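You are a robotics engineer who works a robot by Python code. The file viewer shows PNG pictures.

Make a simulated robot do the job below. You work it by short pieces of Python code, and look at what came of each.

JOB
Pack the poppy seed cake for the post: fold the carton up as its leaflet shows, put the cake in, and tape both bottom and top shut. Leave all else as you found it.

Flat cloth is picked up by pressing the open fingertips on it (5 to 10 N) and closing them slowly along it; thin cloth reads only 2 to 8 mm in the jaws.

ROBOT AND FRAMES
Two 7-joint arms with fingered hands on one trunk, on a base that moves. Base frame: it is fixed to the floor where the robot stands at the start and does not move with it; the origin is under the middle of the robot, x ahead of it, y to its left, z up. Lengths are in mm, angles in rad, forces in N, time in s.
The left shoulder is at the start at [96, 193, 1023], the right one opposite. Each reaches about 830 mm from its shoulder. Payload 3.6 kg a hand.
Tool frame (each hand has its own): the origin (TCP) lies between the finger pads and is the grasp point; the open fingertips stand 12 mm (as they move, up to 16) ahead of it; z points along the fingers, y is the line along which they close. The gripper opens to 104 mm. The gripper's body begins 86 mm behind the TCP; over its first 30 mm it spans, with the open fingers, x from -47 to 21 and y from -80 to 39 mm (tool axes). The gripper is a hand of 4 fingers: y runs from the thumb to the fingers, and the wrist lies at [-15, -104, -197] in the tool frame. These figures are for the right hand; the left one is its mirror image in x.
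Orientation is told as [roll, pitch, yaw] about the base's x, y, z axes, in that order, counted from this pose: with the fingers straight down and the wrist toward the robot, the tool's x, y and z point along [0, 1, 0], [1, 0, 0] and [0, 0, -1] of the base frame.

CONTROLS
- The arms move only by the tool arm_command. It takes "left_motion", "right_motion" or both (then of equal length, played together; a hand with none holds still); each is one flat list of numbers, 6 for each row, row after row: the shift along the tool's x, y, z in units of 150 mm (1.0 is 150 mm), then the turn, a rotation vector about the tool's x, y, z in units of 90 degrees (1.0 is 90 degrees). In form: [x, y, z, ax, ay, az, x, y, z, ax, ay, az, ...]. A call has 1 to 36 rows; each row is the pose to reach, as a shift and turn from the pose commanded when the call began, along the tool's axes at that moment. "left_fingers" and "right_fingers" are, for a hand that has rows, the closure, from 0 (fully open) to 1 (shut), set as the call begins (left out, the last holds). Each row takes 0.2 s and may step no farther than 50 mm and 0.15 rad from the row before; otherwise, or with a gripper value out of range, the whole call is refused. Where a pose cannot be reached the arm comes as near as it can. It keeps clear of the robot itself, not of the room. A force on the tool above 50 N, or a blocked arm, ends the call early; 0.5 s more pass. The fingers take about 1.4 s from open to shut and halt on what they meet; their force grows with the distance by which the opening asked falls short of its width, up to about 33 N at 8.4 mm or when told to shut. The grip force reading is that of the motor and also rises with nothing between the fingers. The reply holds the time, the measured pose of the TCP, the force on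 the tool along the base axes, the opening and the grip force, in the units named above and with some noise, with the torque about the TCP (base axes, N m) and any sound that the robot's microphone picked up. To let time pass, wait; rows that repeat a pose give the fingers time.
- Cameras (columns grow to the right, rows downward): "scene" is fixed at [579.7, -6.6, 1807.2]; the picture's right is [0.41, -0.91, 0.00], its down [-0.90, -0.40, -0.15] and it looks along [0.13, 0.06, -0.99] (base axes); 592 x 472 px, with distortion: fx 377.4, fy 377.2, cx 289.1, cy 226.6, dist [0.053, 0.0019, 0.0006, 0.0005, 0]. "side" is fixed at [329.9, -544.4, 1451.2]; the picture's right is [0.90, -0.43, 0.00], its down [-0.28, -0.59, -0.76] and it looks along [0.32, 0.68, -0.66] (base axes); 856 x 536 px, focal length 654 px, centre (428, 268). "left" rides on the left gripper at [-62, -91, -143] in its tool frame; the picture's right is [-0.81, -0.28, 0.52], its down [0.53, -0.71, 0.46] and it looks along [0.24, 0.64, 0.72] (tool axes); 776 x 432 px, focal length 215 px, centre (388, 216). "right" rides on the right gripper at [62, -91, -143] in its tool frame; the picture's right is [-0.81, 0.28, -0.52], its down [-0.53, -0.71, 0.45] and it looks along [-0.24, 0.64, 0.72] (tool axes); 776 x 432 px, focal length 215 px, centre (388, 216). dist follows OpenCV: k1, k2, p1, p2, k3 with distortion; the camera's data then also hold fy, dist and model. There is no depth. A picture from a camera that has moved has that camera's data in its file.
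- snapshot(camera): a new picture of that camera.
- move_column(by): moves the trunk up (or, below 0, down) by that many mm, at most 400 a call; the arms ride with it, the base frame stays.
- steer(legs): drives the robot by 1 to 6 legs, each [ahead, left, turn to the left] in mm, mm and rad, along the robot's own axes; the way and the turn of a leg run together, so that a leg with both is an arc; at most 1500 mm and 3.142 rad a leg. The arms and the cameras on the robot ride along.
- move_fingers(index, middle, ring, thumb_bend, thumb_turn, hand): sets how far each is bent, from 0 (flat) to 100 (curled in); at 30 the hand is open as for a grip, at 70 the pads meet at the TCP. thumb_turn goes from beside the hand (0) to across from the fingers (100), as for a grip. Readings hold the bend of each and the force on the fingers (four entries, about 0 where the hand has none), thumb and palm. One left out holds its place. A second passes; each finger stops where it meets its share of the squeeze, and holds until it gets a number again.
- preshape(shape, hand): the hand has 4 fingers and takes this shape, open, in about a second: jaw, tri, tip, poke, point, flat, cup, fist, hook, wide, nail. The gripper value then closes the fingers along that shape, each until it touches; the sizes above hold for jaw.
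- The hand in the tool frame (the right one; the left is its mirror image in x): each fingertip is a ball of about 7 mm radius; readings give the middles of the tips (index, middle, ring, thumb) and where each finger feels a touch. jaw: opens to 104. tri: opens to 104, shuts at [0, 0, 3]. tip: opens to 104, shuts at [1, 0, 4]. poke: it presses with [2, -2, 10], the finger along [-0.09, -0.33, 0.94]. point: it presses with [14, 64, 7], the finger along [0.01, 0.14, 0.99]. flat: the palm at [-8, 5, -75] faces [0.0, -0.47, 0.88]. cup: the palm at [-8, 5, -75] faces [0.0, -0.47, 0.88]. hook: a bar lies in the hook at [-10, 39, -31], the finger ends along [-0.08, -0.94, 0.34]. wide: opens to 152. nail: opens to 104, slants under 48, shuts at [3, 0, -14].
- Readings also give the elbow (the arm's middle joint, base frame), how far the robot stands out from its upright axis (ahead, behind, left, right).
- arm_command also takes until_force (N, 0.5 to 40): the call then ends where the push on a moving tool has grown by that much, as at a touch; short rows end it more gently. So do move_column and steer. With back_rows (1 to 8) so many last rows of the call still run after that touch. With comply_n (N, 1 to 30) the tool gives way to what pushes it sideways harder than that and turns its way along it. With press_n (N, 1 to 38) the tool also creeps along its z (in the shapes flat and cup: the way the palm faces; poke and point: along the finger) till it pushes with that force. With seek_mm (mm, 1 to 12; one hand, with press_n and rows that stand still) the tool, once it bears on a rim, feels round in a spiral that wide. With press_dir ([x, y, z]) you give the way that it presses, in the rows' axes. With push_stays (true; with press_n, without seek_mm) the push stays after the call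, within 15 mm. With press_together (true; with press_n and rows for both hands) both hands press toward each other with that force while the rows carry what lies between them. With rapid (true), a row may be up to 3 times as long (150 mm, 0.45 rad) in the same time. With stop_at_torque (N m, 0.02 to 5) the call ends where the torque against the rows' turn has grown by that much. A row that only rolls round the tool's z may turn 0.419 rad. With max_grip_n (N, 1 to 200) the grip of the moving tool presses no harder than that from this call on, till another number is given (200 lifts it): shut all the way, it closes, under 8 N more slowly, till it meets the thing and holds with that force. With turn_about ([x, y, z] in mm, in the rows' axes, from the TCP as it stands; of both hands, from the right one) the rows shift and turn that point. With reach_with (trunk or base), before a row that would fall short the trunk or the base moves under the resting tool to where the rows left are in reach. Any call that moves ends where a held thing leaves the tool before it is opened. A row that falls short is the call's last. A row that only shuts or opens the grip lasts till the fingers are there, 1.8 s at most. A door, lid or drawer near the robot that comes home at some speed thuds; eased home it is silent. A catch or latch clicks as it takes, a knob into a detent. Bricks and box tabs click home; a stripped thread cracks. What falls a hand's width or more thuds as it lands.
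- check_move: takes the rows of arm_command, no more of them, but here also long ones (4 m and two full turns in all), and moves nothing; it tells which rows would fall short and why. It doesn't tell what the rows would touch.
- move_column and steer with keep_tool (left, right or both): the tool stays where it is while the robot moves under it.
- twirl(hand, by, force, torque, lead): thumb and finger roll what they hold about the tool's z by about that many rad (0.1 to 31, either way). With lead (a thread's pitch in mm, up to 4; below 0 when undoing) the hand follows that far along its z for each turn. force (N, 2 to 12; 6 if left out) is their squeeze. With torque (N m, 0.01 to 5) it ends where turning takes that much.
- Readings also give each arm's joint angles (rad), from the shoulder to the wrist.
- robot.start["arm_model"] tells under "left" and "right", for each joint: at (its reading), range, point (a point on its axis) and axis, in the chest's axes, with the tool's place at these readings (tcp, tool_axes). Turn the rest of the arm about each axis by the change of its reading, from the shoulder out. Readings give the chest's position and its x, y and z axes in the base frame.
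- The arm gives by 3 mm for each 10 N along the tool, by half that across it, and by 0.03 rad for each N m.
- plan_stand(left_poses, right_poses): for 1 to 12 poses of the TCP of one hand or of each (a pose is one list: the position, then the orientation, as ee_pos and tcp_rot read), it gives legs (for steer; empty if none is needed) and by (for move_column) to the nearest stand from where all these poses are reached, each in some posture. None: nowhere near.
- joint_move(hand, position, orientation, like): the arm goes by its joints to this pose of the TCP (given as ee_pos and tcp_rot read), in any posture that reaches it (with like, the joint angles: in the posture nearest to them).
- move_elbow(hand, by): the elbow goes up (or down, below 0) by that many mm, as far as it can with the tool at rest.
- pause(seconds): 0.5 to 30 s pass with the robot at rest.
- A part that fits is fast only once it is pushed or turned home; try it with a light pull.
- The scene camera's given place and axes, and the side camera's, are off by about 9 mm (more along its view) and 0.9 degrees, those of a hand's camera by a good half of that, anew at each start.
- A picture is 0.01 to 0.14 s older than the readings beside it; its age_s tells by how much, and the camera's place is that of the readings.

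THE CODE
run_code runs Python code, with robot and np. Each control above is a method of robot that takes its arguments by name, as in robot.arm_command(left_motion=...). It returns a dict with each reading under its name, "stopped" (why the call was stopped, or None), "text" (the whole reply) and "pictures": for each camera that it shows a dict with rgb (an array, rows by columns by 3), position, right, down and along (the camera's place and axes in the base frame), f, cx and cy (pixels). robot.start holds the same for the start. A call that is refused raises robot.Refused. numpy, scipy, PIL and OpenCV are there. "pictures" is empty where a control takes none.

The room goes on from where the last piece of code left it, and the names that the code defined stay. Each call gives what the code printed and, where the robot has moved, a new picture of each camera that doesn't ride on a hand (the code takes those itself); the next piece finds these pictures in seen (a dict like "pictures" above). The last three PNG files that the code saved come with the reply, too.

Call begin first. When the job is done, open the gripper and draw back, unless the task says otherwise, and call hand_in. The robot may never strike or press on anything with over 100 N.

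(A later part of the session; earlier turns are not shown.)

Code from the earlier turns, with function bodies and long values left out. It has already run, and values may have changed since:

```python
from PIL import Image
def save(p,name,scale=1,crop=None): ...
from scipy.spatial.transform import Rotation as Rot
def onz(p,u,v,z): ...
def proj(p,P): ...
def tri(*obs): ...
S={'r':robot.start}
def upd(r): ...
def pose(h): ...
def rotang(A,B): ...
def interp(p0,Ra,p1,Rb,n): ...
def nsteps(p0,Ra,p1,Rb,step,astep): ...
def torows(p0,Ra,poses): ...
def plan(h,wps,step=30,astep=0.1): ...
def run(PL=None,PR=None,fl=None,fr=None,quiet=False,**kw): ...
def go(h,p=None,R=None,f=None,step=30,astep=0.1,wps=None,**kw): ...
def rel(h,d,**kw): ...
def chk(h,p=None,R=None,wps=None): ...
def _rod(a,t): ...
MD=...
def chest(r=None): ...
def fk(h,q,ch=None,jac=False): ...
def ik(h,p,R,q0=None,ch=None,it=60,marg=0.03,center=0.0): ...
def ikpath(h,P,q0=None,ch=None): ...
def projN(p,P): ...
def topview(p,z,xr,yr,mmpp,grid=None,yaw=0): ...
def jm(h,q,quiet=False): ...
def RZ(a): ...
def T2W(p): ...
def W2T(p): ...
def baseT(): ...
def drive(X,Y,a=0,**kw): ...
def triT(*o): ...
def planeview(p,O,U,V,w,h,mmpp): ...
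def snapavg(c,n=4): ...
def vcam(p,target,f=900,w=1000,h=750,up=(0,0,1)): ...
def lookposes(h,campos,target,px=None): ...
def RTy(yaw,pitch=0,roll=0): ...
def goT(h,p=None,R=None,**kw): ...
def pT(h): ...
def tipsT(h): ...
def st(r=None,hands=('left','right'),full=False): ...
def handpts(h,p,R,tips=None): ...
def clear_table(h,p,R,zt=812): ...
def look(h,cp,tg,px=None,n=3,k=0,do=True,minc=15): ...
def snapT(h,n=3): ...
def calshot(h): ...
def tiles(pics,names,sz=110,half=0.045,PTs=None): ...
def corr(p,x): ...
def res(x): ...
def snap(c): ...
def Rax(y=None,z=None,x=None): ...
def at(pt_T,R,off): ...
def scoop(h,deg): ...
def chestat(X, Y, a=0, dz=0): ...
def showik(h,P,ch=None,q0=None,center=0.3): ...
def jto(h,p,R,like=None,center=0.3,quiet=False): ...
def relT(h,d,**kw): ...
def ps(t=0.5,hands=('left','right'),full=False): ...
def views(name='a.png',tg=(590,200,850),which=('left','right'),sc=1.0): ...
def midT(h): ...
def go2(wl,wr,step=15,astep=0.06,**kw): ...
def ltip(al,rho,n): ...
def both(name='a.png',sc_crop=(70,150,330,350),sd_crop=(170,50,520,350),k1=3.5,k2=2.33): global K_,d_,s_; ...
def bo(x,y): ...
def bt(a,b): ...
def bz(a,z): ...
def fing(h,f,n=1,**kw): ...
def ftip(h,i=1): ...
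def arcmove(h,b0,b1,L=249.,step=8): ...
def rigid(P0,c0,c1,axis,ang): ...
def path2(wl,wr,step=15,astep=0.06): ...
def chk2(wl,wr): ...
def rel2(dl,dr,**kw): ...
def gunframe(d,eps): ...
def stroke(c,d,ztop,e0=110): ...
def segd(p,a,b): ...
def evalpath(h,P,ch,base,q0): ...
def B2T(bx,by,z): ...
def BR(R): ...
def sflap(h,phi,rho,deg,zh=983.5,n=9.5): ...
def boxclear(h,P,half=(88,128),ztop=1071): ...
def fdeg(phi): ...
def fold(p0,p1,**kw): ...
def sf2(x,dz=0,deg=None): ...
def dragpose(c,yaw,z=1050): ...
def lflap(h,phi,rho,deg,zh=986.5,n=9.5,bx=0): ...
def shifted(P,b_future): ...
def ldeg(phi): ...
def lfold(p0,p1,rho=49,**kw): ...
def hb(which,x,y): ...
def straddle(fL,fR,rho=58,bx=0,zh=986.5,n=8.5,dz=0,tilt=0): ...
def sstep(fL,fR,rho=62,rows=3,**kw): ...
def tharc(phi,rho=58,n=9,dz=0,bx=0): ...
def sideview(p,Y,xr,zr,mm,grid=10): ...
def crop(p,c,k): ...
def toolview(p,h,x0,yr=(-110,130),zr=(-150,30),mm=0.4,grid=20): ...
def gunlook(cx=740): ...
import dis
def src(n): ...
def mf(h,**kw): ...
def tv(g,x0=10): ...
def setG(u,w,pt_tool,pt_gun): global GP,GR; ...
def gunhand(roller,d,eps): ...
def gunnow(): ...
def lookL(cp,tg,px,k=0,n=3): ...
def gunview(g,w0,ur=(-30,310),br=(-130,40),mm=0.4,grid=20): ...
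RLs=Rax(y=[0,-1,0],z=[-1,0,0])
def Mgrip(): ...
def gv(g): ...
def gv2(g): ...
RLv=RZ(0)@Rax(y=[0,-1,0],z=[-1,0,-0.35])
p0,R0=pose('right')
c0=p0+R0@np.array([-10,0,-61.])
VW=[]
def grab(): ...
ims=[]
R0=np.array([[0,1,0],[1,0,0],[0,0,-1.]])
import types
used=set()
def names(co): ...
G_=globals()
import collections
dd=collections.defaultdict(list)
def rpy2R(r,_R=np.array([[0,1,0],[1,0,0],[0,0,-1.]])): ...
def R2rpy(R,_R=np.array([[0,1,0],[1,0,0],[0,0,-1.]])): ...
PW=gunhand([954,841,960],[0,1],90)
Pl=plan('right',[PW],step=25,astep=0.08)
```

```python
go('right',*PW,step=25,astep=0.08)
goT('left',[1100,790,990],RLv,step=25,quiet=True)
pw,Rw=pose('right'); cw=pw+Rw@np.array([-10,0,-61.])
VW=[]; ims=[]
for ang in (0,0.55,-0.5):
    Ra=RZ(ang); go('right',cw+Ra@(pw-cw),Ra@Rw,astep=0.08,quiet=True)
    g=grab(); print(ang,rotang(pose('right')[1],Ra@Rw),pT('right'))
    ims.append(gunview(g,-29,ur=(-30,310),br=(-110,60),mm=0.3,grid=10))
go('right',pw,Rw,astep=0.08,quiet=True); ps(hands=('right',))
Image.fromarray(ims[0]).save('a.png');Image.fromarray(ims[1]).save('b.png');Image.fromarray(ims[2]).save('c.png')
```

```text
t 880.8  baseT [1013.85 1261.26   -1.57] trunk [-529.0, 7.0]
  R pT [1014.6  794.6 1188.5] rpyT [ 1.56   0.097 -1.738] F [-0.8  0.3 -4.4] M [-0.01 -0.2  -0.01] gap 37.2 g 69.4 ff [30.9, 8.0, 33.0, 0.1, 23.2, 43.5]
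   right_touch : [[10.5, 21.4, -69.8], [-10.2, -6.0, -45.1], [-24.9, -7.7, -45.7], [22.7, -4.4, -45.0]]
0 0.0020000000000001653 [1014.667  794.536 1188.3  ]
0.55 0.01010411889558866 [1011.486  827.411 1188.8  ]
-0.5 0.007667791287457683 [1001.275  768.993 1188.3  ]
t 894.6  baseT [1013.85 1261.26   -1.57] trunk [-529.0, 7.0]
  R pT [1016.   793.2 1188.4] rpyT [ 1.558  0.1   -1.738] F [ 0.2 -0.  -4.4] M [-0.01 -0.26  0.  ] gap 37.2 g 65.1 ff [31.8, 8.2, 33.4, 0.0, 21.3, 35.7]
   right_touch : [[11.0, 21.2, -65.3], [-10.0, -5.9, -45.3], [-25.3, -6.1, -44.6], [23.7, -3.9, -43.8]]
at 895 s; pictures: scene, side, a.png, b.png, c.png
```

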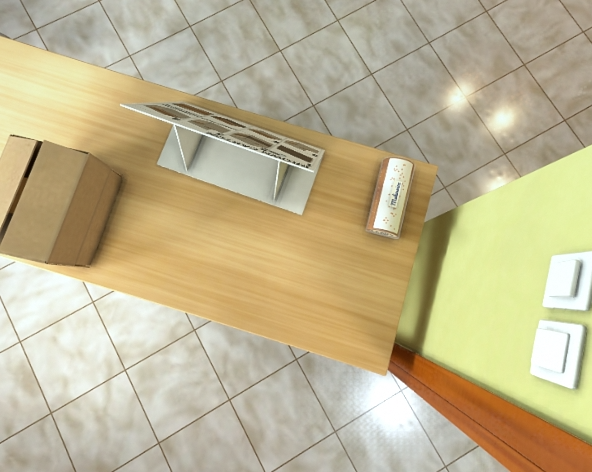

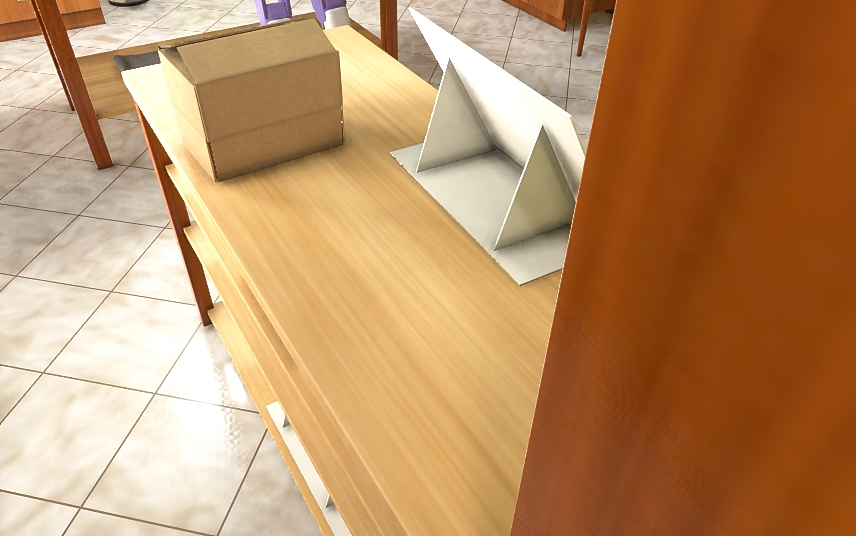

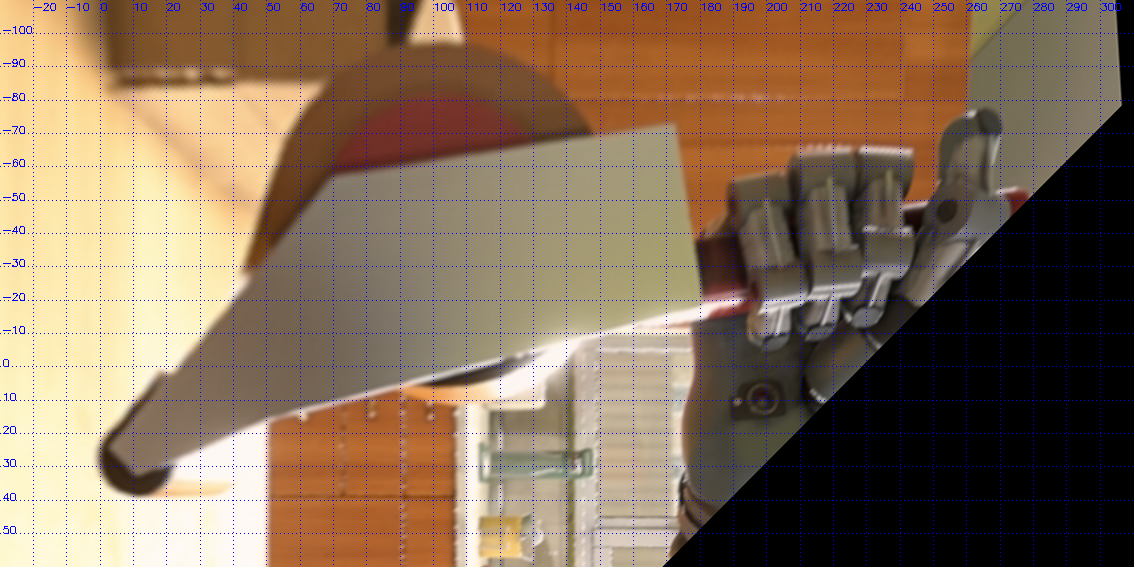

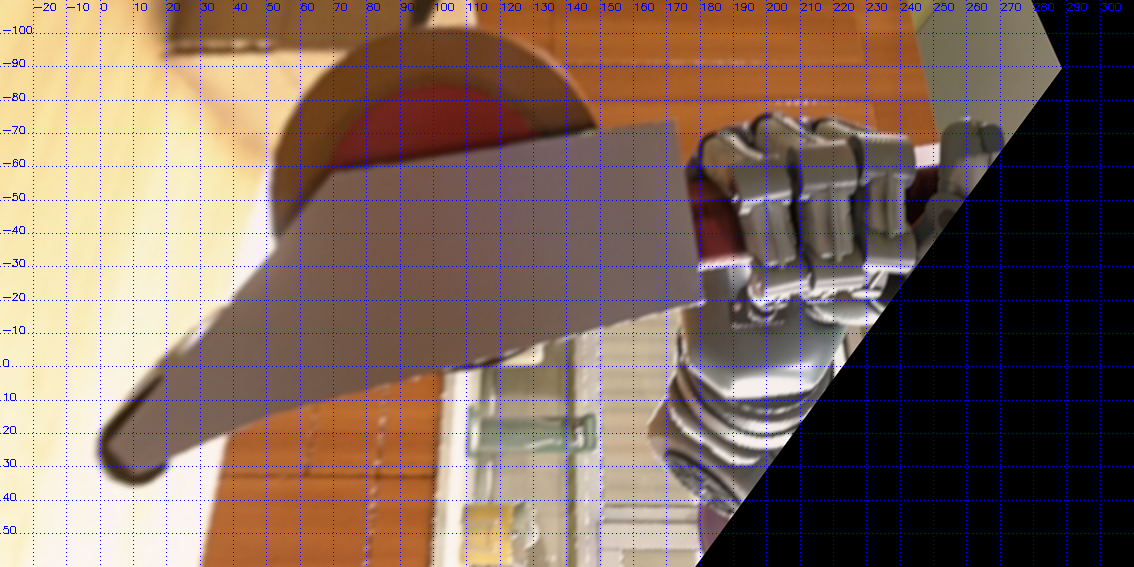

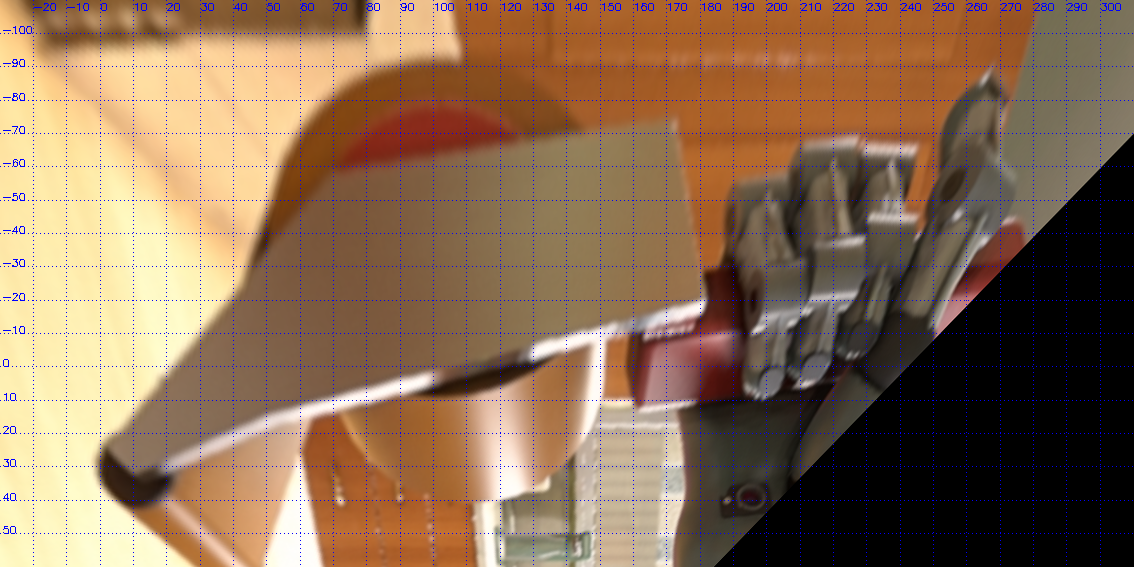

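```python
mf('right',index=100,middle=100,ring=100); mf('right',thumb_bend=100,thumb_turn=72)
def updG(du,db,rot,dw=0):
    global GR,GP
    GP=GP+GR@np.array([du,db,dw]); GR=GR@Rot.from_euler('z',rot).as_matrix(); print('GP',GP.round(1),GR.round(3).tolist())
updG(8,27,-0.15)
PW=gunhand([954,841,960],[0,1],90); go('right',*PW,astep=0.06); ps(1,hands=('right',))
goT('left',[1100,785,1070],RLs,quiet=True); upd(robot.preshape(shape='wide',hand='left')); upd(robot.pause(seconds=0.6))
r=goT('left',[945,783,1068],RLs,step=12,until_force=2)
def gv(g): return gunview(g,-29,ur=(-30,200),br=(-90,40),mm=0.4)
ims=[]
def rec():
    upd(robot.pause(seconds=0.6)); print(pT('left').round(1),Mgrip(),S['r']['right_finger forces'],S['r']['left_finger forces']); ims.append(gv(snapavg('left',2)))
rec()
r=relT('left',[0,-35,0],step=5,until_force=2.5,quiet=True); rec()
if r['stopped']:
    for i in range(3):
        relT('left',[0,-5,0],quiet=True); rec()
        if abs(Mgrip()[0][1])>8: break
goT('left',[945,783,1068],RLs,step=5,quiet=True); rec()
while len(ims)%2: ims.append(ims[-1]*0)
Image.fromarray(np.vstack([np.hstack(ims[i:i+2]) for i in range(0,len(ims),2)])).save('a.png')
```

```text
bend [94.0, 97.0, 96.0, 96.0, 77.0] ff [43.6, 21.7, 43.0, 0.1, 26.7, 47.9] tips [[6.1, -11.3, -48.2], [-9.7, -12.1, -52.9], [-24.7, -14.0, -55.4], [36.4, 25.4, -25.8]] F [-0.2  0.2 -4.7] M [0.0, -0.21, 0.01] [[10.4, 22.2, -68.2], [-10.0, -6.0, -46.0], [-29.0, 15.5, -45.4], [25.4, -2.4, -43.7]]
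bend [94.0, 98.0, 96.0, 98.0, 79.0] ff [53.8, 22.4, 43.1, 0.0, 38.1, 45.0] tips [[6.1, -11.3, -48.2], [-9.7, -10.8, -53.7], [-25.3, -12.8, -56.1], [23.2, 27.3, -21.4]] F [ 0.1  0.1 -4.5] M [0.02, -0.23, 0.01] [[11.4, 21.7, -65.2], [-10.3, -5.1, -44.5], [-29.2, 16.2, -45.7], [19.5, -2.8, -42.2]]
GP [-226.4  -39.1  -69. ] [[0.999, 0.05, 0.007], [0.048, -0.984, 0.169], [0.015, -0.169, -0.986]]
t 899.5  baseT [1013.85 1261.26   -1.57] trunk [-529.0, 7.0]
  R pT [1013.9  802.2 1188.6] rpyT [ 1.589 -0.045 -1.743] F [-0.6 -0.7 -4.7] M [ 0.07 -0.21  0.02] gap 34.4 g 101.8 ff [54.6, 22.6, 42.8, 0.1, 38.7, 45.5]
   right_touch : [[10.9, 22.0, -65.7], [-10.2, -5.8, -44.4], [-28.7, 16.3, -44.8], [17.7, -3.5, -41.8]]
t 900.5  baseT [1013.85 1261.26   -1.57] trunk [-529.0, 7.0]
  R pT [1014.3  802.3 1188.8] rpyT [ 1.59  -0.044 -1.742] F [-0.1  0.2 -4.3] M [ 0.04 -0.27 -0.03] gap 34.4 g 101.9 ff [54.5, 22.7, 42.8, 0.0, 38.6, 45.5]
   right_touch : [[11.3, 22.1, -65.8], [-9.5, -5.0, -44.4], [-29.3, 15.5, -45.5], [18.0, -2.6, -43.5]]
t 910.0  baseT [1013.85 1261.26   -1.57] trunk [-529.0, 7.0]
  L pT [ 945.7  785.8 1067.8] rpyT [-1.57   0.    -1.576] F [-0.3  0.4  0.6] M [-0.01  0.03  0.03] gap 151.4 g 0.0 ff [0.1, 0.1, 0.0, 0.0, 0.5, 0.0]
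   left_touch : [None, None, None, [4.1, -47.0, -36.4]]
   right_touch : [[11.1, 22.0, -64.9], [-10.1, -4.7, -44.5], [-29.1, 15.6, -45.1], [18.4, -2.5, -42.6]]
[ 945.8  785.9 1067.7] (array([-4.3, -0.5,  0.3]), array([-0.  ,  0.06, -0.08])) [54.7, 22.7, 43.2, 0.0, 38.9, 45.9] [0.0, 0.0, 0.0, 0.1, 0.5, 0.0]
[ 946.1  778.7 1067.2] (array([-4.5, -1.3,  0.1]), array([-0.01,  0.06,  0.01])) [53.2, 23.2, 45.2, 0.1, 39.1, 46.2] [0.0, 0.0, 0.0, 0.0, 1.3, 0.0]
[ 946.8  775.8 1066.9] (array([-4.3, -3.3,  0.9]), array([-0.07,  0.08,  0.29])) [51.0, 22.2, 46.0, 0.0, 40.3, 46.2] [0.0, 0.1, 0.0, 0.0, 3.5, 0.0]
[ 945.7  772.2 1067.4] (array([-3.8, -5.8,  1.5]), array([-0.18,  0.16,  0.58])) [49.0, 21.9, 48.1, 0.1, 41.5, 46.3] [0.0, 0.1, 0.0, 0.0, 5.7, 0.0]
[ 945.4  766.6 1067.9] (array([-4.4, -8. ,  2.3]), array([-0.23,  0.27,  0.77])) [45.7, 27.2, 51.4, 0.0, 37.4, 46.4] [0.0, 0.1, 0.0, 0.0, 8.0, 0.0]
[ 945.9  781.2 1068.5] (array([-4.4, -0.6,  0.8]), array([ 0.  ,  0.04, -0.11])) [55.1, 29.2, 46.6, 0.0, 36.0, 48.9] [0.0, 0.0, 0.0, 0.0, 0.8, 0.1]
at 918 s; pictures: scene, side, a.png
```

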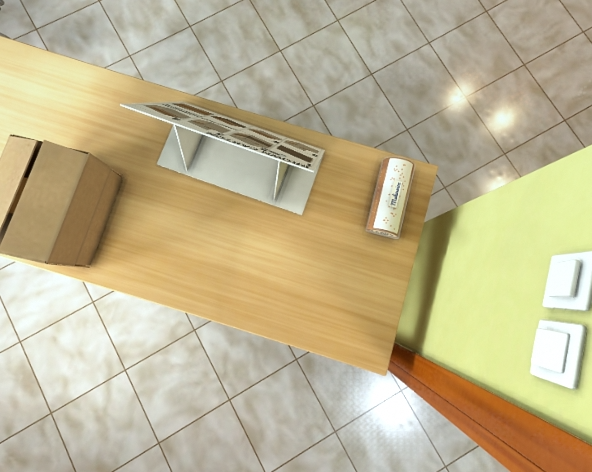

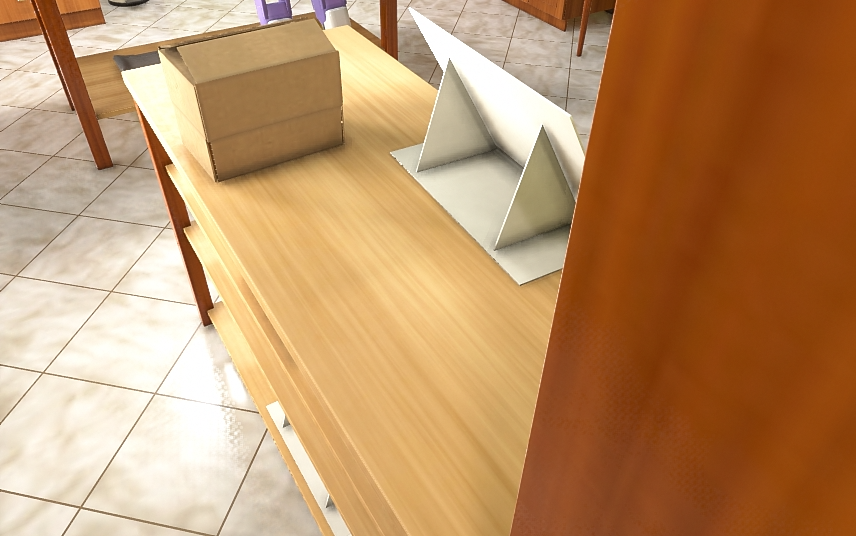

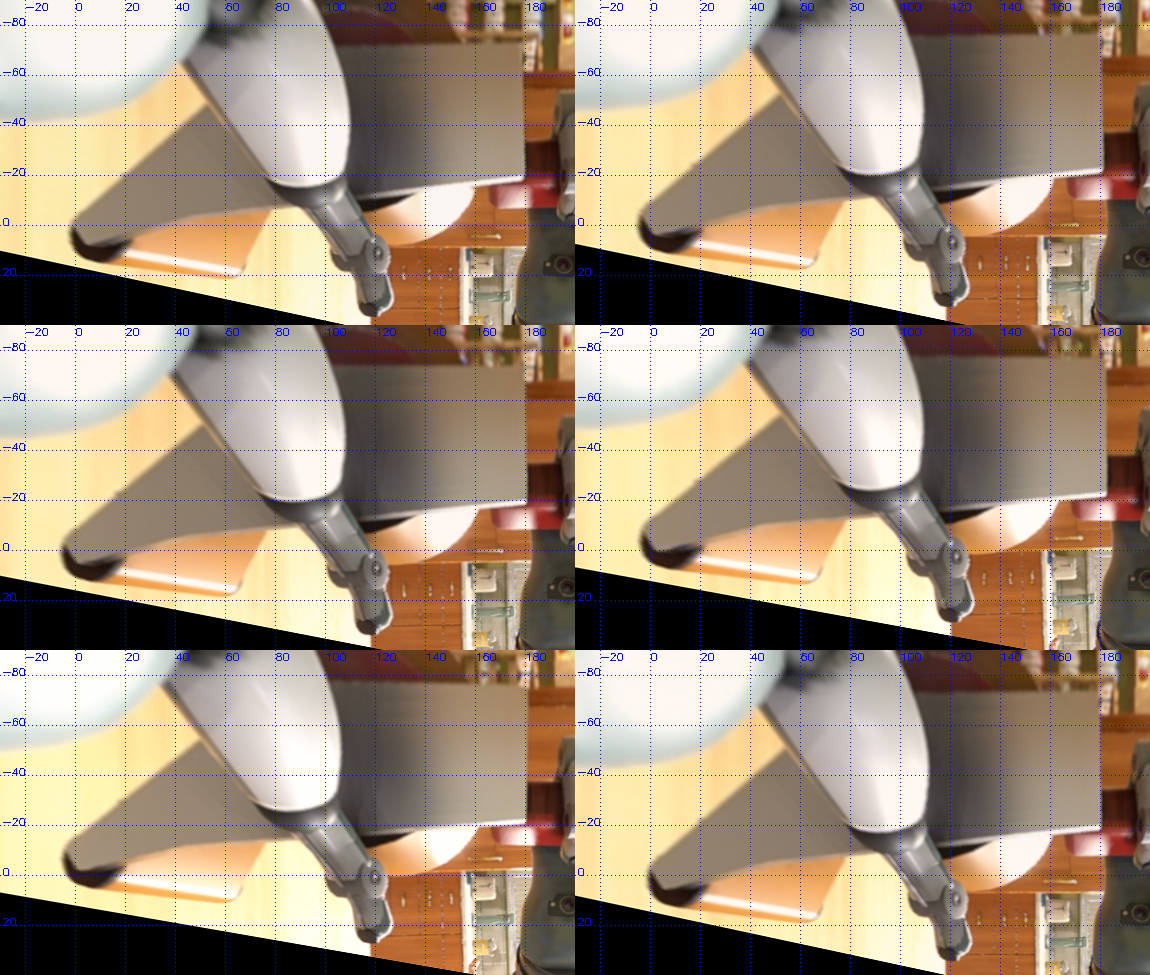

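```python
goT('left',[945,786,1068],RLs,quiet=True); goT('left',[1110,786,1068],RLs,step=15,quiet=True)
upd(robot.preshape(shape='jaw',hand='left'))
mf('right',index=98); ps(hands=('right',))
mf('right',ring=99); ps(hands=('right',))
```

```text
bend [95.0, 98.0, 96.0, 97.0, 80.0] ff [66.9, 32.3, 46.9, 0.0, 43.0, 51.3] tips [[4.7, -11.1, -49.7], [-11.3, -10.8, -54.1], [-25.4, -14.0, -56.5], [21.5, 28.3, -24.4]] F [-0.1  0.6 -4.7] M [0.11, -0.22, 0.01] [[10.0, 20.7, -61.2], [-11.0, -4.3, -43.7], [-28.6, 16.9, -46.1], [17.3, -3.6, -43.5]]
t 923.6  baseT [1013.85 1261.26   -1.57] trunk [-529.0, 7.0]
  R pT [1012.6  802.5 1189.6] rpyT [ 1.585 -0.05  -1.738] F [ 0.1 -0.3 -4. ] M [ 0.07 -0.26  0.  ] gap 33.3 g 120.0 ff [66.8, 32.4, 47.0, 0.0, 42.9, 51.3]
   right_touch : [[10.3, 21.3, -61.1], [-10.9, -4.8, -44.1], [-28.7, 17.3, -45.8], [17.5, -4.4, -42.6]]
bend [95.0, 99.0, 97.0, 97.0, 80.0] ff [73.3, 33.5, 60.7, 0.0, 41.3, 59.3] tips [[4.7, -11.1, -49.7], [-8.8, -11.5, -54.8], [-23.1, -13.2, -57.0], [22.4, 27.6, -24.3]] F [-0.8 -0.9 -4.1] M [0.11, -0.26, -0.01] [[11.4, 21.0, -62.8], [-9.8, -5.3, -44.3], [-29.1, 14.5, -44.1], [17.7, -2.8, -43.9]]
t 925.0  baseT [1013.85 1261.26   -1.57] trunk [-529.0, 7.0]
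  R pT [1012.6  802.5 1189.6] rpyT [ 1.585 -0.05  -1.738] F [-0.2  0.3 -4.3] M [ 0.09 -0.21 -0.02] gap 33.8 g 134.1 ff [73.2, 33.6, 61.0, 0.1, 41.6, 59.4]
   right_touch : [[10.5, 20.3, -63.3], [-10.5, -4.7, -44.1], [-28.8, 15.0, -43.9], [18.4, -2.7, -43.6]]
at 925 s; pictures: scene, side
```

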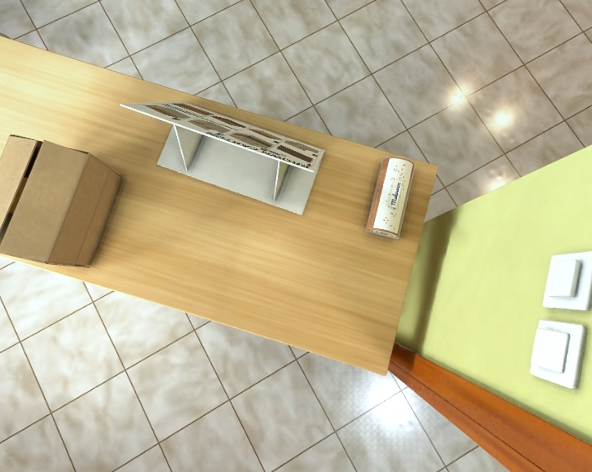

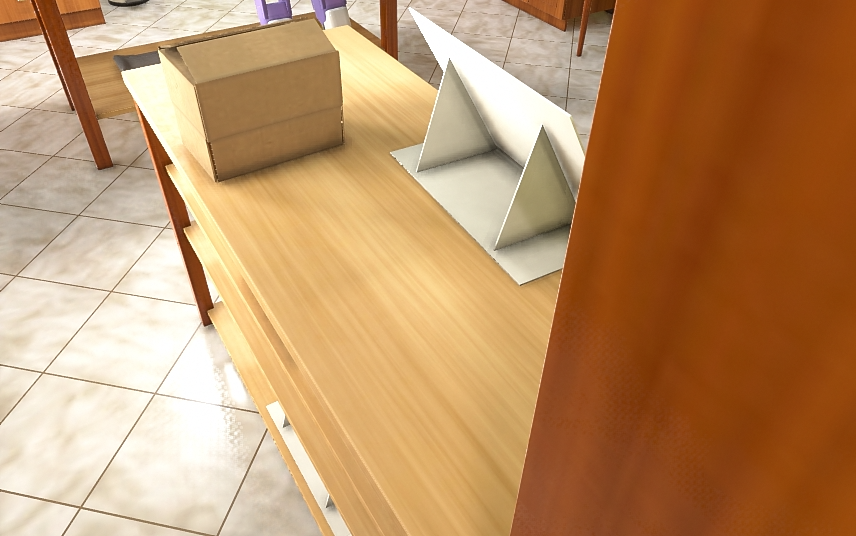

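```python
mf('right',index=94); print(S['r']['right_gripper_force'])
mf('right',ring=96); print(S['r']['right_gripper_force'])
ps(hands=('right',))
```

```text
bend [94.0, 98.0, 97.0, 97.0, 80.0] ff [63.9, 31.8, 62.6, 0.0, 46.3, 57.2] tips [[4.9, -11.2, -48.0], [-10.0, -10.6, -53.9], [-23.5, -12.4, -57.2], [20.3, 27.7, -23.8]] F [-0.7 -0.4 -4.8] M [0.09, -0.22, -0.03] [[11.1, 22.4, -64.6], [-9.9, -5.1, -45.2], [-28.4, 16.5, -44.8], [17.6, -2.9, -43.3]]
130.7
bend [94.0, 98.0, 96.0, 97.0, 80.0] ff [60.1, 29.5, 46.4, 0.1, 42.2, 52.3] tips [[3.4, -10.6, -48.0], [-8.9, -10.9, -53.8], [-25.4, -13.3, -54.5], [21.9, 28.7, -23.5]] F [ 0.7 -0.2 -4.2] M [0.07, -0.25, 0.01] [[11.0, 21.0, -61.2], [-10.4, -4.9, -44.0], [-29.5, 17.1, -46.8], [17.0, -2.7, -41.8]]
115.1
t 927.3  baseT [1013.85 1261.26   -1.57] trunk [-529.0, 7.0]
  R pT [1012.6  802.5 1189.6] rpyT [ 1.585 -0.05  -1.738] F [-0.3 -0.2 -4.2] M [ 0.08 -0.26 -0.02] gap 33.8 g 115.6 ff [60.2, 29.4, 46.5, 0.1, 42.5, 52.3]
   right_touch : [[10.9, 21.6, -61.5], [-10.3, -5.4, -43.9], [-29.5, 16.9, -46.7], [16.7, -3.2, -43.1]]
at 927 s; pictures: scene, side
```

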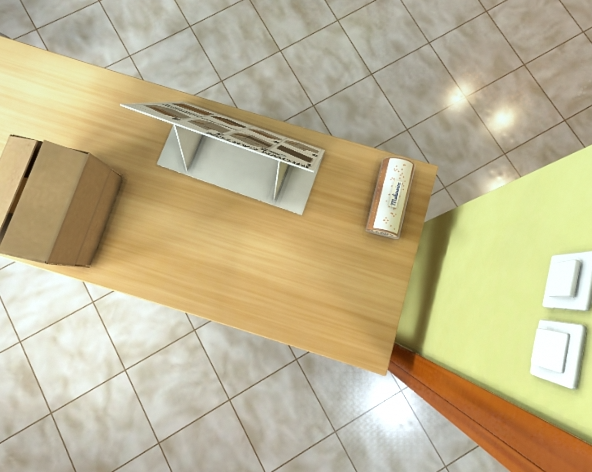

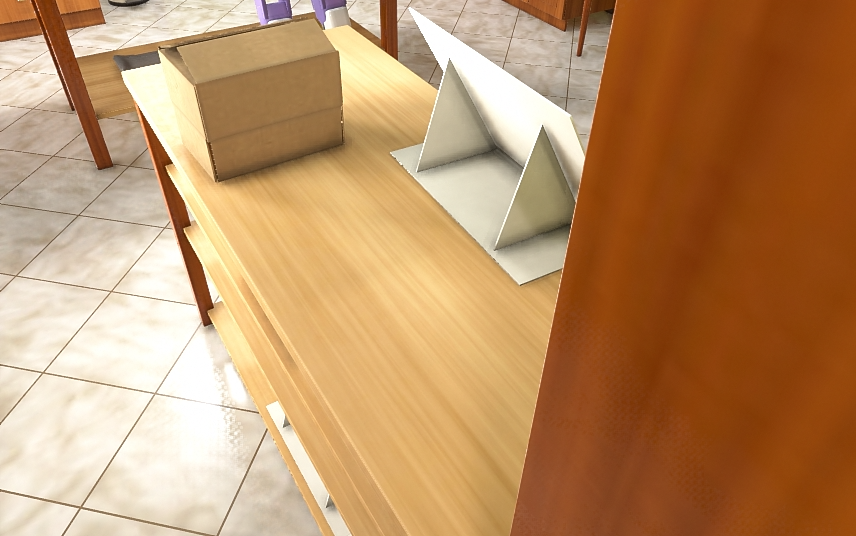

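```python
for kw in (dict(index=93),dict(ring=95),dict(middle=97),dict(index=92),dict(thumb_bend=95,thumb_turn=72),dict(ring=94),dict(index=91)):
    if S['r']['right_gripper_force']<76: break
    print(kw); mf('right',**kw); print(S['r']['right_gripper_force'])
ps(1,hands=('right',))
```

```text
{'index': 93}
bend [92.0, 98.0, 95.0, 97.0, 80.0] ff [23.6, 29.3, 39.9, 0.0, 30.5, 47.1] tips [[4.0, -12.3, -44.2], [-9.2, -9.4, -54.1], [-25.4, -13.3, -54.5], [24.5, 26.7, -24.2]] F [ 0.5 -0.1 -4. ] M [0.11, -0.21, -0.04] [[10.8, 21.5, -67.9], [-9.9, -5.3, -44.2], [-26.0, -5.4, -44.8], [19.2, -2.7, -43.4]]
84.9
{'ring': 95}
bend [93.0, 98.0, 94.0, 98.0, 79.0] ff [36.9, 35.4, 25.9, 0.0, 56.3, 47.1] tips [[4.7, -12.1, -46.6], [-11.0, -10.2, -53.5], [-23.2, -14.4, -53.0], [18.6, 28.3, -23.5]] F [-0.3 -0.3 -4.1] M [0.11, -0.27, 0.02] [[11.0, 21.2, -61.9], [-10.9, -4.8, -43.8], [-29.4, 16.1, -45.1], [16.3, -2.3, -40.2]]
100.3
{'middle': 97}
bend [92.0, 97.0, 94.0, 97.0, 81.0] ff [23.8, 19.4, 16.7, 0.0, 35.3, 38.1] tips [[4.6, -11.7, -44.0], [-11.0, -12.7, -52.6], [-22.9, -15.0, -51.2], [23.6, 26.9, -23.6]] F [-0.9  0.3 -4.6] M [0.13, -0.23, 0.0] [[11.7, 22.4, -66.5], [-11.2, -4.8, -44.9], [-28.9, 15.3, -46.2], [16.9, -3.1, -42.8]]
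66.8
t 931.8  baseT [1013.85 1261.26   -1.57] trunk [-529.0, 7.0]
  R pT [1012.6  802.5 1189.5] rpyT [ 1.585 -0.05  -1.738] F [ 0.3 -0.3 -4.1] M [ 0.07 -0.24  0.02] gap 34.0 g 84.5 ff [39.4, 16.2, 27.8, 0.0, 38.8, 46.4]
   right_touch : [[10.6, 21.9, -66.2], [-11.0, -4.8, -43.9], [-29.8, 16.0, -46.6], [19.7, -2.8, -43.3]]
at 932 s; pictures: scene, side
```

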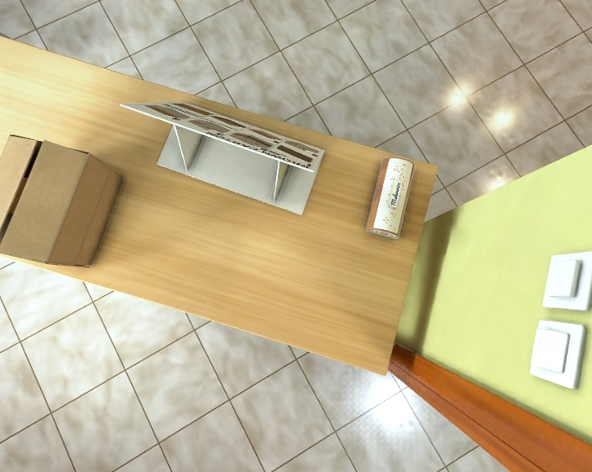

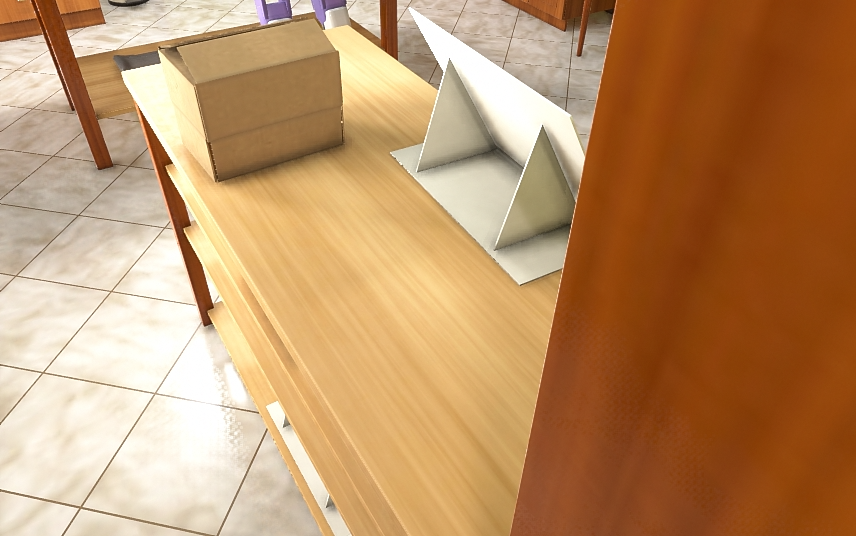

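```python
for i in range(3):
    r=upd(robot.pause(seconds=1.5)); print(r['right_gripper_force'],r['right_finger forces'],r['right_bend'])
goT('left',[1100,790,990],RLv,step=25,quiet=True)
pw,Rw=pose('right'); cw=pw+Rw@np.array([-10,0,-61.])
VW=[]; ims=[]
for ang in (0.55,-0.5,0):
    Ra=RZ(ang); go('right',cw+Ra@(pw-cw),Ra@Rw,astep=0.08,quiet=True)
    g=grab(); print(ang,S['r']['right_gripper_force'],S['r']['right_finger forces'])
    ims.append(gunview(g,-29,ur=(-30,200),br=(-110,40),mm=0.2,grid=10))
Image.fromarray(ims[0]).save('a.png');Image.fromarray(ims[1]).save('b.png');Image.fromarray(ims[2]).save('c.png')
```

```text
82.9 [29.1, 19.2, 30.6, 0.0, 43.6, 43.7] [93.0, 97.0, 95.0, 97.0, 81.0]
82.7 [29.0, 19.1, 30.7, 0.0, 43.6, 43.7] [93.0, 97.0, 95.0, 97.0, 81.0]
82.7 [29.1, 19.2, 30.6, 0.1, 43.6, 43.7] [93.0, 97.0, 95.0, 97.0, 81.0]
0.55 83.9 [29.5, 19.9, 31.0, 0.0, 44.2, 42.7]
-0.5 83.1 [29.9, 20.6, 30.8, 0.0, 44.2, 40.4]
0 83.1 [30.0, 20.8, 30.8, 0.0, 44.1, 40.1]
at 946 s; pictures: scene, side, a.png, b.png, c.png
```

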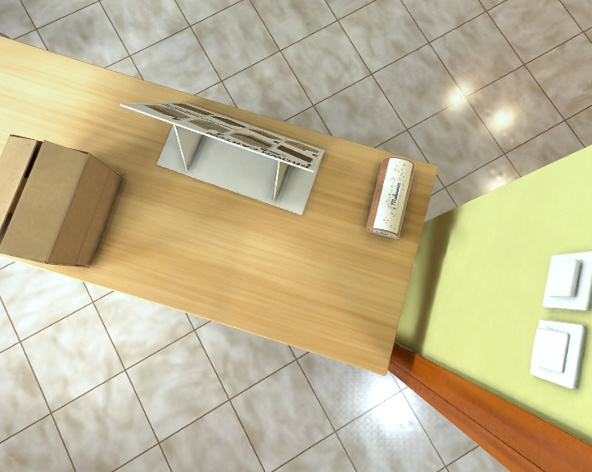

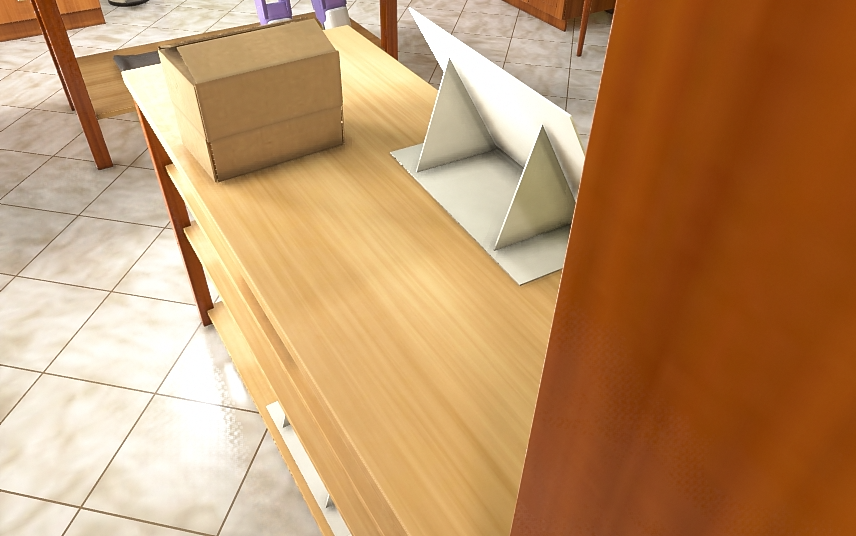

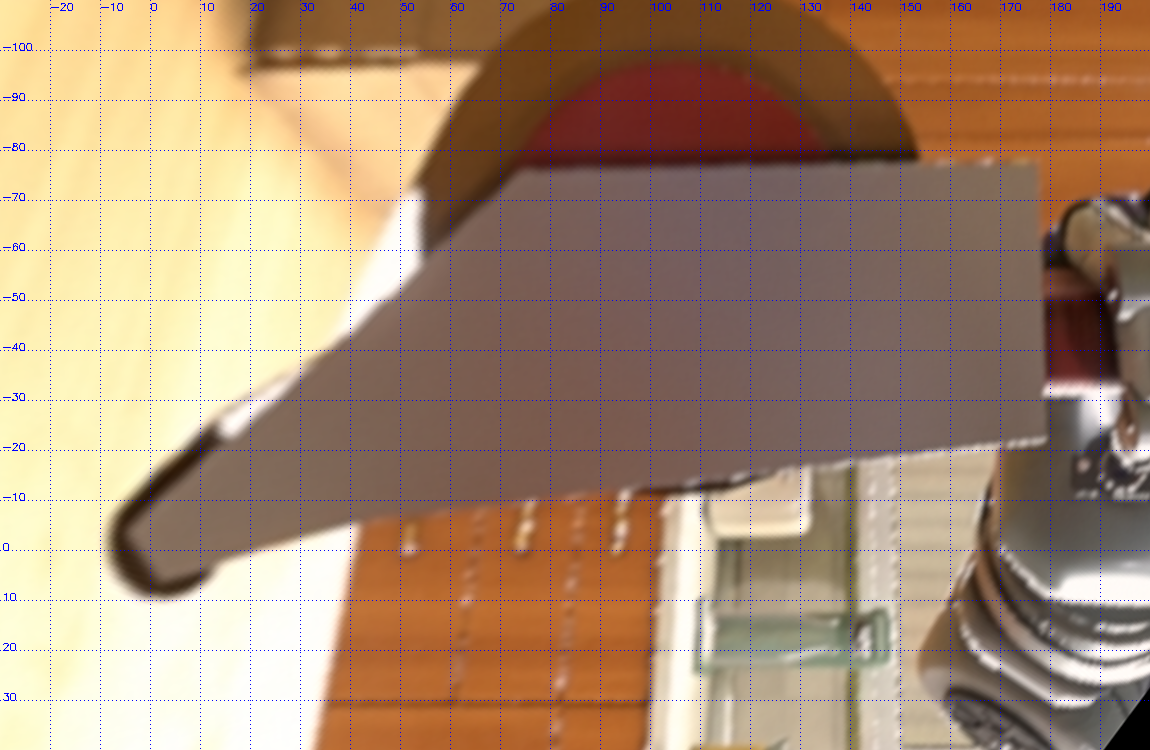

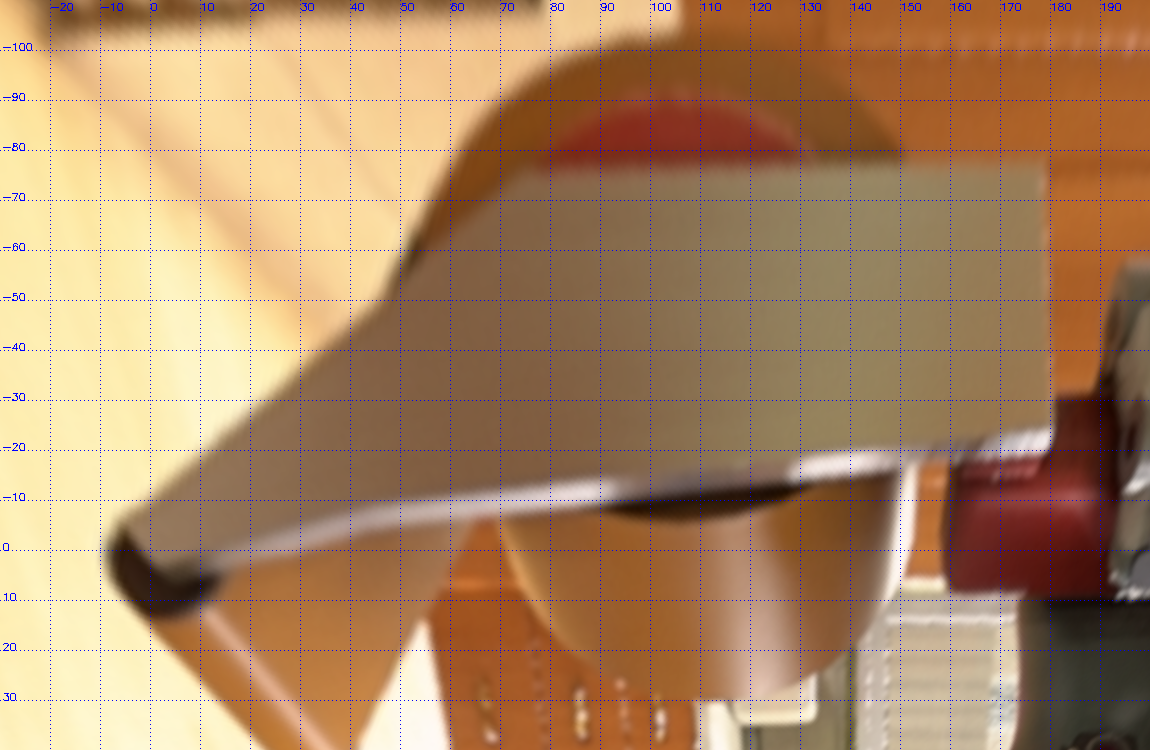

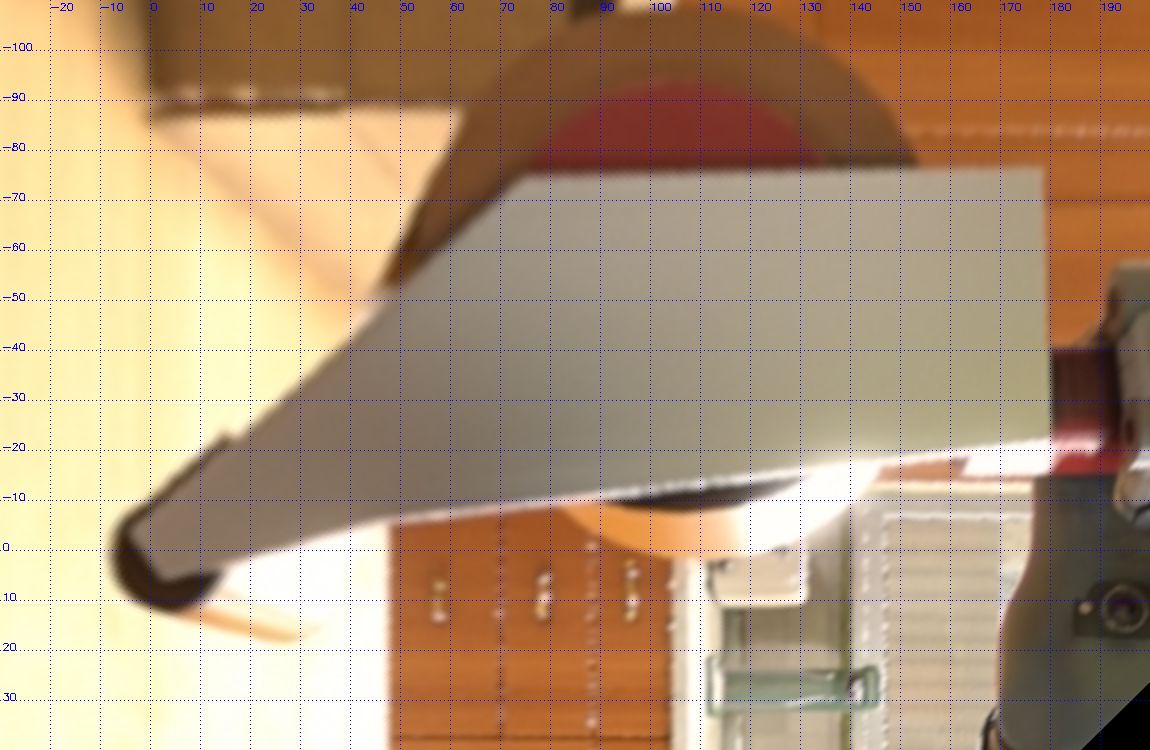

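```python
updG(1.5,-1,-0.015)
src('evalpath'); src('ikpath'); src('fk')
print(MD['right']['rg'].round(2).T)
def stroke(c,ztop,K,d=(-1,0)):
    d3=np.array([d[0],d[1],0.]); c=np.array([c[0],c[1],0.])
    return [gunhand(c+s*d3+np.array([0,0,ztop+z]),d,e) for s,z,e in K]
K1=[(-165,-52,105),(-140,-52,105),(-140,0,102),(-127,12,97),(-70,12,92),(-10,12,88)]
K2=[(-10,12,88),(60,12,65),(127,12,45),(140,0,38),(140,-52,36),(145,-55,60)]
qn=np.array(S['r']['right_joint angles'])
def evalK(P,ch,q0,h='right'):
    q=q0; worst=0; mm=9; out=[]
    for p,R in P:
        q,e,a,pts=ik(h,p,R,q,ch,center=0.3); rg=MD[h]['rg']; m=np.minimum(q-rg[:,0],rg[:,1]-q).min()
        worst=max(worst,e+200*a); mm=min(mm,m); out.append((q.copy(),pts))
    return worst,mm,out
for X in (0,50,100,150,200,250):
    for Y in (520,580,640):
        ch=chestat(X,Y,0)
        w1,m1,o1=evalK(stroke((598.5,518.5),989.3,K1),ch,qn); w2,m2,o2=evalK(stroke((598.5,518.5),989.3,K2),ch,o1[-1][0])
        print(X,Y,'ph1',round(w1),round(m1,2),'ph2',round(w2),round(m2,2),'elb',W2T(o2[-2][1][3]).round(),'wr',W2T(o2[-2][1][5]).round())
```

```text
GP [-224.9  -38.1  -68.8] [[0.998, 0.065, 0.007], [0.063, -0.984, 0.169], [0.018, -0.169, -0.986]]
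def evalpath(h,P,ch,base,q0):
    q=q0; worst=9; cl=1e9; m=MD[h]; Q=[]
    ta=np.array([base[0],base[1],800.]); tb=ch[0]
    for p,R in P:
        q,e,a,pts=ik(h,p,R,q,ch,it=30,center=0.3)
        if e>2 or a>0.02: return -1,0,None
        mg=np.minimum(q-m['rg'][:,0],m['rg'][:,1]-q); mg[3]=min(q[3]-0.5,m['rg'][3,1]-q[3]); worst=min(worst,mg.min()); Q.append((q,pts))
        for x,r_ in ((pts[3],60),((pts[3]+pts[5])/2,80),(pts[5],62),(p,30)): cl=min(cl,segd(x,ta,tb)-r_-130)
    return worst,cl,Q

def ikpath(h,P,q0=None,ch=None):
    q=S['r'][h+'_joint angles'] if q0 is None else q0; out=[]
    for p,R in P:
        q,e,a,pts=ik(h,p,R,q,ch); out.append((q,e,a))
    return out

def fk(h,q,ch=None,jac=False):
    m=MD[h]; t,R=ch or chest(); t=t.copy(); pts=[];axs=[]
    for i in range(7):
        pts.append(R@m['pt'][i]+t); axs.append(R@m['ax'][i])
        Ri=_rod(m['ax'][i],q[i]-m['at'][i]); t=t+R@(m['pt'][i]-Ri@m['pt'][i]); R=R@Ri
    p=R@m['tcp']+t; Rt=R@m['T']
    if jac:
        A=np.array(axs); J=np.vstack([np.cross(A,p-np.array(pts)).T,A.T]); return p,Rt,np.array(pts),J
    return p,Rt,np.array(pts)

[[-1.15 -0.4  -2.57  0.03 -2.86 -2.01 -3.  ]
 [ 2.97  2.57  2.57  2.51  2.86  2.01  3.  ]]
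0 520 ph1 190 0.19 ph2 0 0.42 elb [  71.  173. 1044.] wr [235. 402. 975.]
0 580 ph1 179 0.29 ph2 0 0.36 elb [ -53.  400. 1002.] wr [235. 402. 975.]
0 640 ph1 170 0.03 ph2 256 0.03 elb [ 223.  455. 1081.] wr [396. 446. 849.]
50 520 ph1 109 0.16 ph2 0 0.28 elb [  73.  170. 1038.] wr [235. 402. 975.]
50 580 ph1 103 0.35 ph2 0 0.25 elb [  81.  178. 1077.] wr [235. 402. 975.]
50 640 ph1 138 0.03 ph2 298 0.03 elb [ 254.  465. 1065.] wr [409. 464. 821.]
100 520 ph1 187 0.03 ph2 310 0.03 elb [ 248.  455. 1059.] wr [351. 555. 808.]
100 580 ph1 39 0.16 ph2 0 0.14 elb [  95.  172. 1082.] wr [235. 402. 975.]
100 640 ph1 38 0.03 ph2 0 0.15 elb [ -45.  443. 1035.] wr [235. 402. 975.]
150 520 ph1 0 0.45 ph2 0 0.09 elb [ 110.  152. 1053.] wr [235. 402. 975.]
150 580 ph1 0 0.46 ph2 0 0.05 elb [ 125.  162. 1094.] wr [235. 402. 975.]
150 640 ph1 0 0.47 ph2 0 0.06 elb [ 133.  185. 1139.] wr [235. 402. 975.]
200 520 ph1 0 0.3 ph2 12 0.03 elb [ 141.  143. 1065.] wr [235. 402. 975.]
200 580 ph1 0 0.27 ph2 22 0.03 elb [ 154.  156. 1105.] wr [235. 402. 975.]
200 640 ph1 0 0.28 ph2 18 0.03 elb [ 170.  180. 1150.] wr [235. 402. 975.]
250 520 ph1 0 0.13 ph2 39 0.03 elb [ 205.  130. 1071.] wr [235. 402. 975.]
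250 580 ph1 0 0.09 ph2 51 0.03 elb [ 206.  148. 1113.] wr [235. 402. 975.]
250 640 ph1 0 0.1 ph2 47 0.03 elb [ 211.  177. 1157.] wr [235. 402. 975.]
at 946 s; pictures: none, as the robot has not moved
```

```python
bb=baseT()
goT('left',[bb[0]+200,bb[1]-330,1120],RTy(-np.pi/2-0.8,0,0),f=0.5)
go('right',*gunhand([bb[0]-100,bb[1]-370,1060],[0,1],85),astep=0.08); ps()
print(S['r']['stands out'])
drive(1014,1400,-np.pi/2)
drive(-100,1400,-np.pi/2)
drive(-100,1400,0)
ps()
```

```text
t 950.0  baseT [1013.85 1261.26   -1.57] trunk [-529.0, 7.0]
  L pT [1213.8  932.4 1119.9] rpyT [ 0.     0.002 -2.367] F [ 0.1 -0.5  0. ] M [-0.   -0.01  0.02] gap 51.4 g 0.2 ff [0.0, 0.0, 0.0, 0.0, 0.0, 0.1]
   right_touch : [[10.9, 21.7, -60.9], [-11.1, -4.6, -43.2], [-25.0, -5.5, -43.6], [15.0, -3.0, -41.3]]
t 951.5  baseT [1013.85 1261.26   -1.57] trunk [-529.0, 7.0]
  R pT [ 972.7  877.6 1290.2] rpyT [ 1.6   -0.149 -1.74 ] F [ 0.3  0.4 -4.4] M [ 0.13 -0.3   0.02] gap 32.4 g 83.8 ff [30.2, 20.9, 31.0, 0.1, 44.2, 40.4]
   right_touch : [[11.0, 21.6, -61.2], [-10.9, -5.1, -44.6], [-25.2, -6.3, -44.2], [15.1, -2.7, -41.2]]
t 952.0  baseT [1013.85 1261.26   -1.57] trunk [-529.0, 7.0]
  L pT [1213.6  932.4 1119.9] rpyT [-0.002  0.002 -2.367] F [-0.4 -0.1 -0.1] M [ 0.01 -0.   -0.01] gap 51.4 g 0.1 ff [0.1, 0.0, 0.1, 0.0, 0.0, 0.1]
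  R pT [ 972.5  877.5 1290.4] rpyT [ 1.6   -0.149 -1.74 ] F [ 0.  -0.1 -4.2] M [ 0.1  -0.27  0.05] gap 32.4 g 82.6 ff [30.2, 21.0, 31.0, 0.1, 44.2, 40.4]
   right_touch : [[11.4, 22.7, -61.5], [-11.6, -4.6, -43.7], [-24.9, -6.5, -44.3], [15.4, -3.1, -40.3]]
[415.0, 260.0, 564.0, 544.0]
drive None [1012.667 1398.584   -1.566]
drive None [ -93.706 1399.544   -1.565]
drive None [-104.624 1397.372   -0.008]
t 969.6  baseT [-104.62 1397.37   -0.01] trunk [-528.0, 8.0]
  L pT [ 231.  1593.3 1118.4] rpyT [-0.001  0.001 -0.813] F [-0.3  0.3 -0.3] M [-0.   -0.02 -0.01] gap 51.4 g 0.1 ff [0.1, 0.0, 0.0, 0.0, 0.0, 0.0]
  R pT [ 279.6 1349.9 1290.9] rpyT [ 1.601 -0.154 -0.188] F [-0.2  0.3 -4.2] M [0.26 0.1  0.01] gap 32.6 g 78.7 ff [28.7, 18.7, 27.6, 0.0, 42.5, 38.6]
   right_touch : [[10.7, 22.7, -61.9], [-11.3, -5.0, -43.6], [-24.9, -6.1, -43.5], [14.7, -2.3, -41.3]]
at 970 s; pictures: scene, side
```

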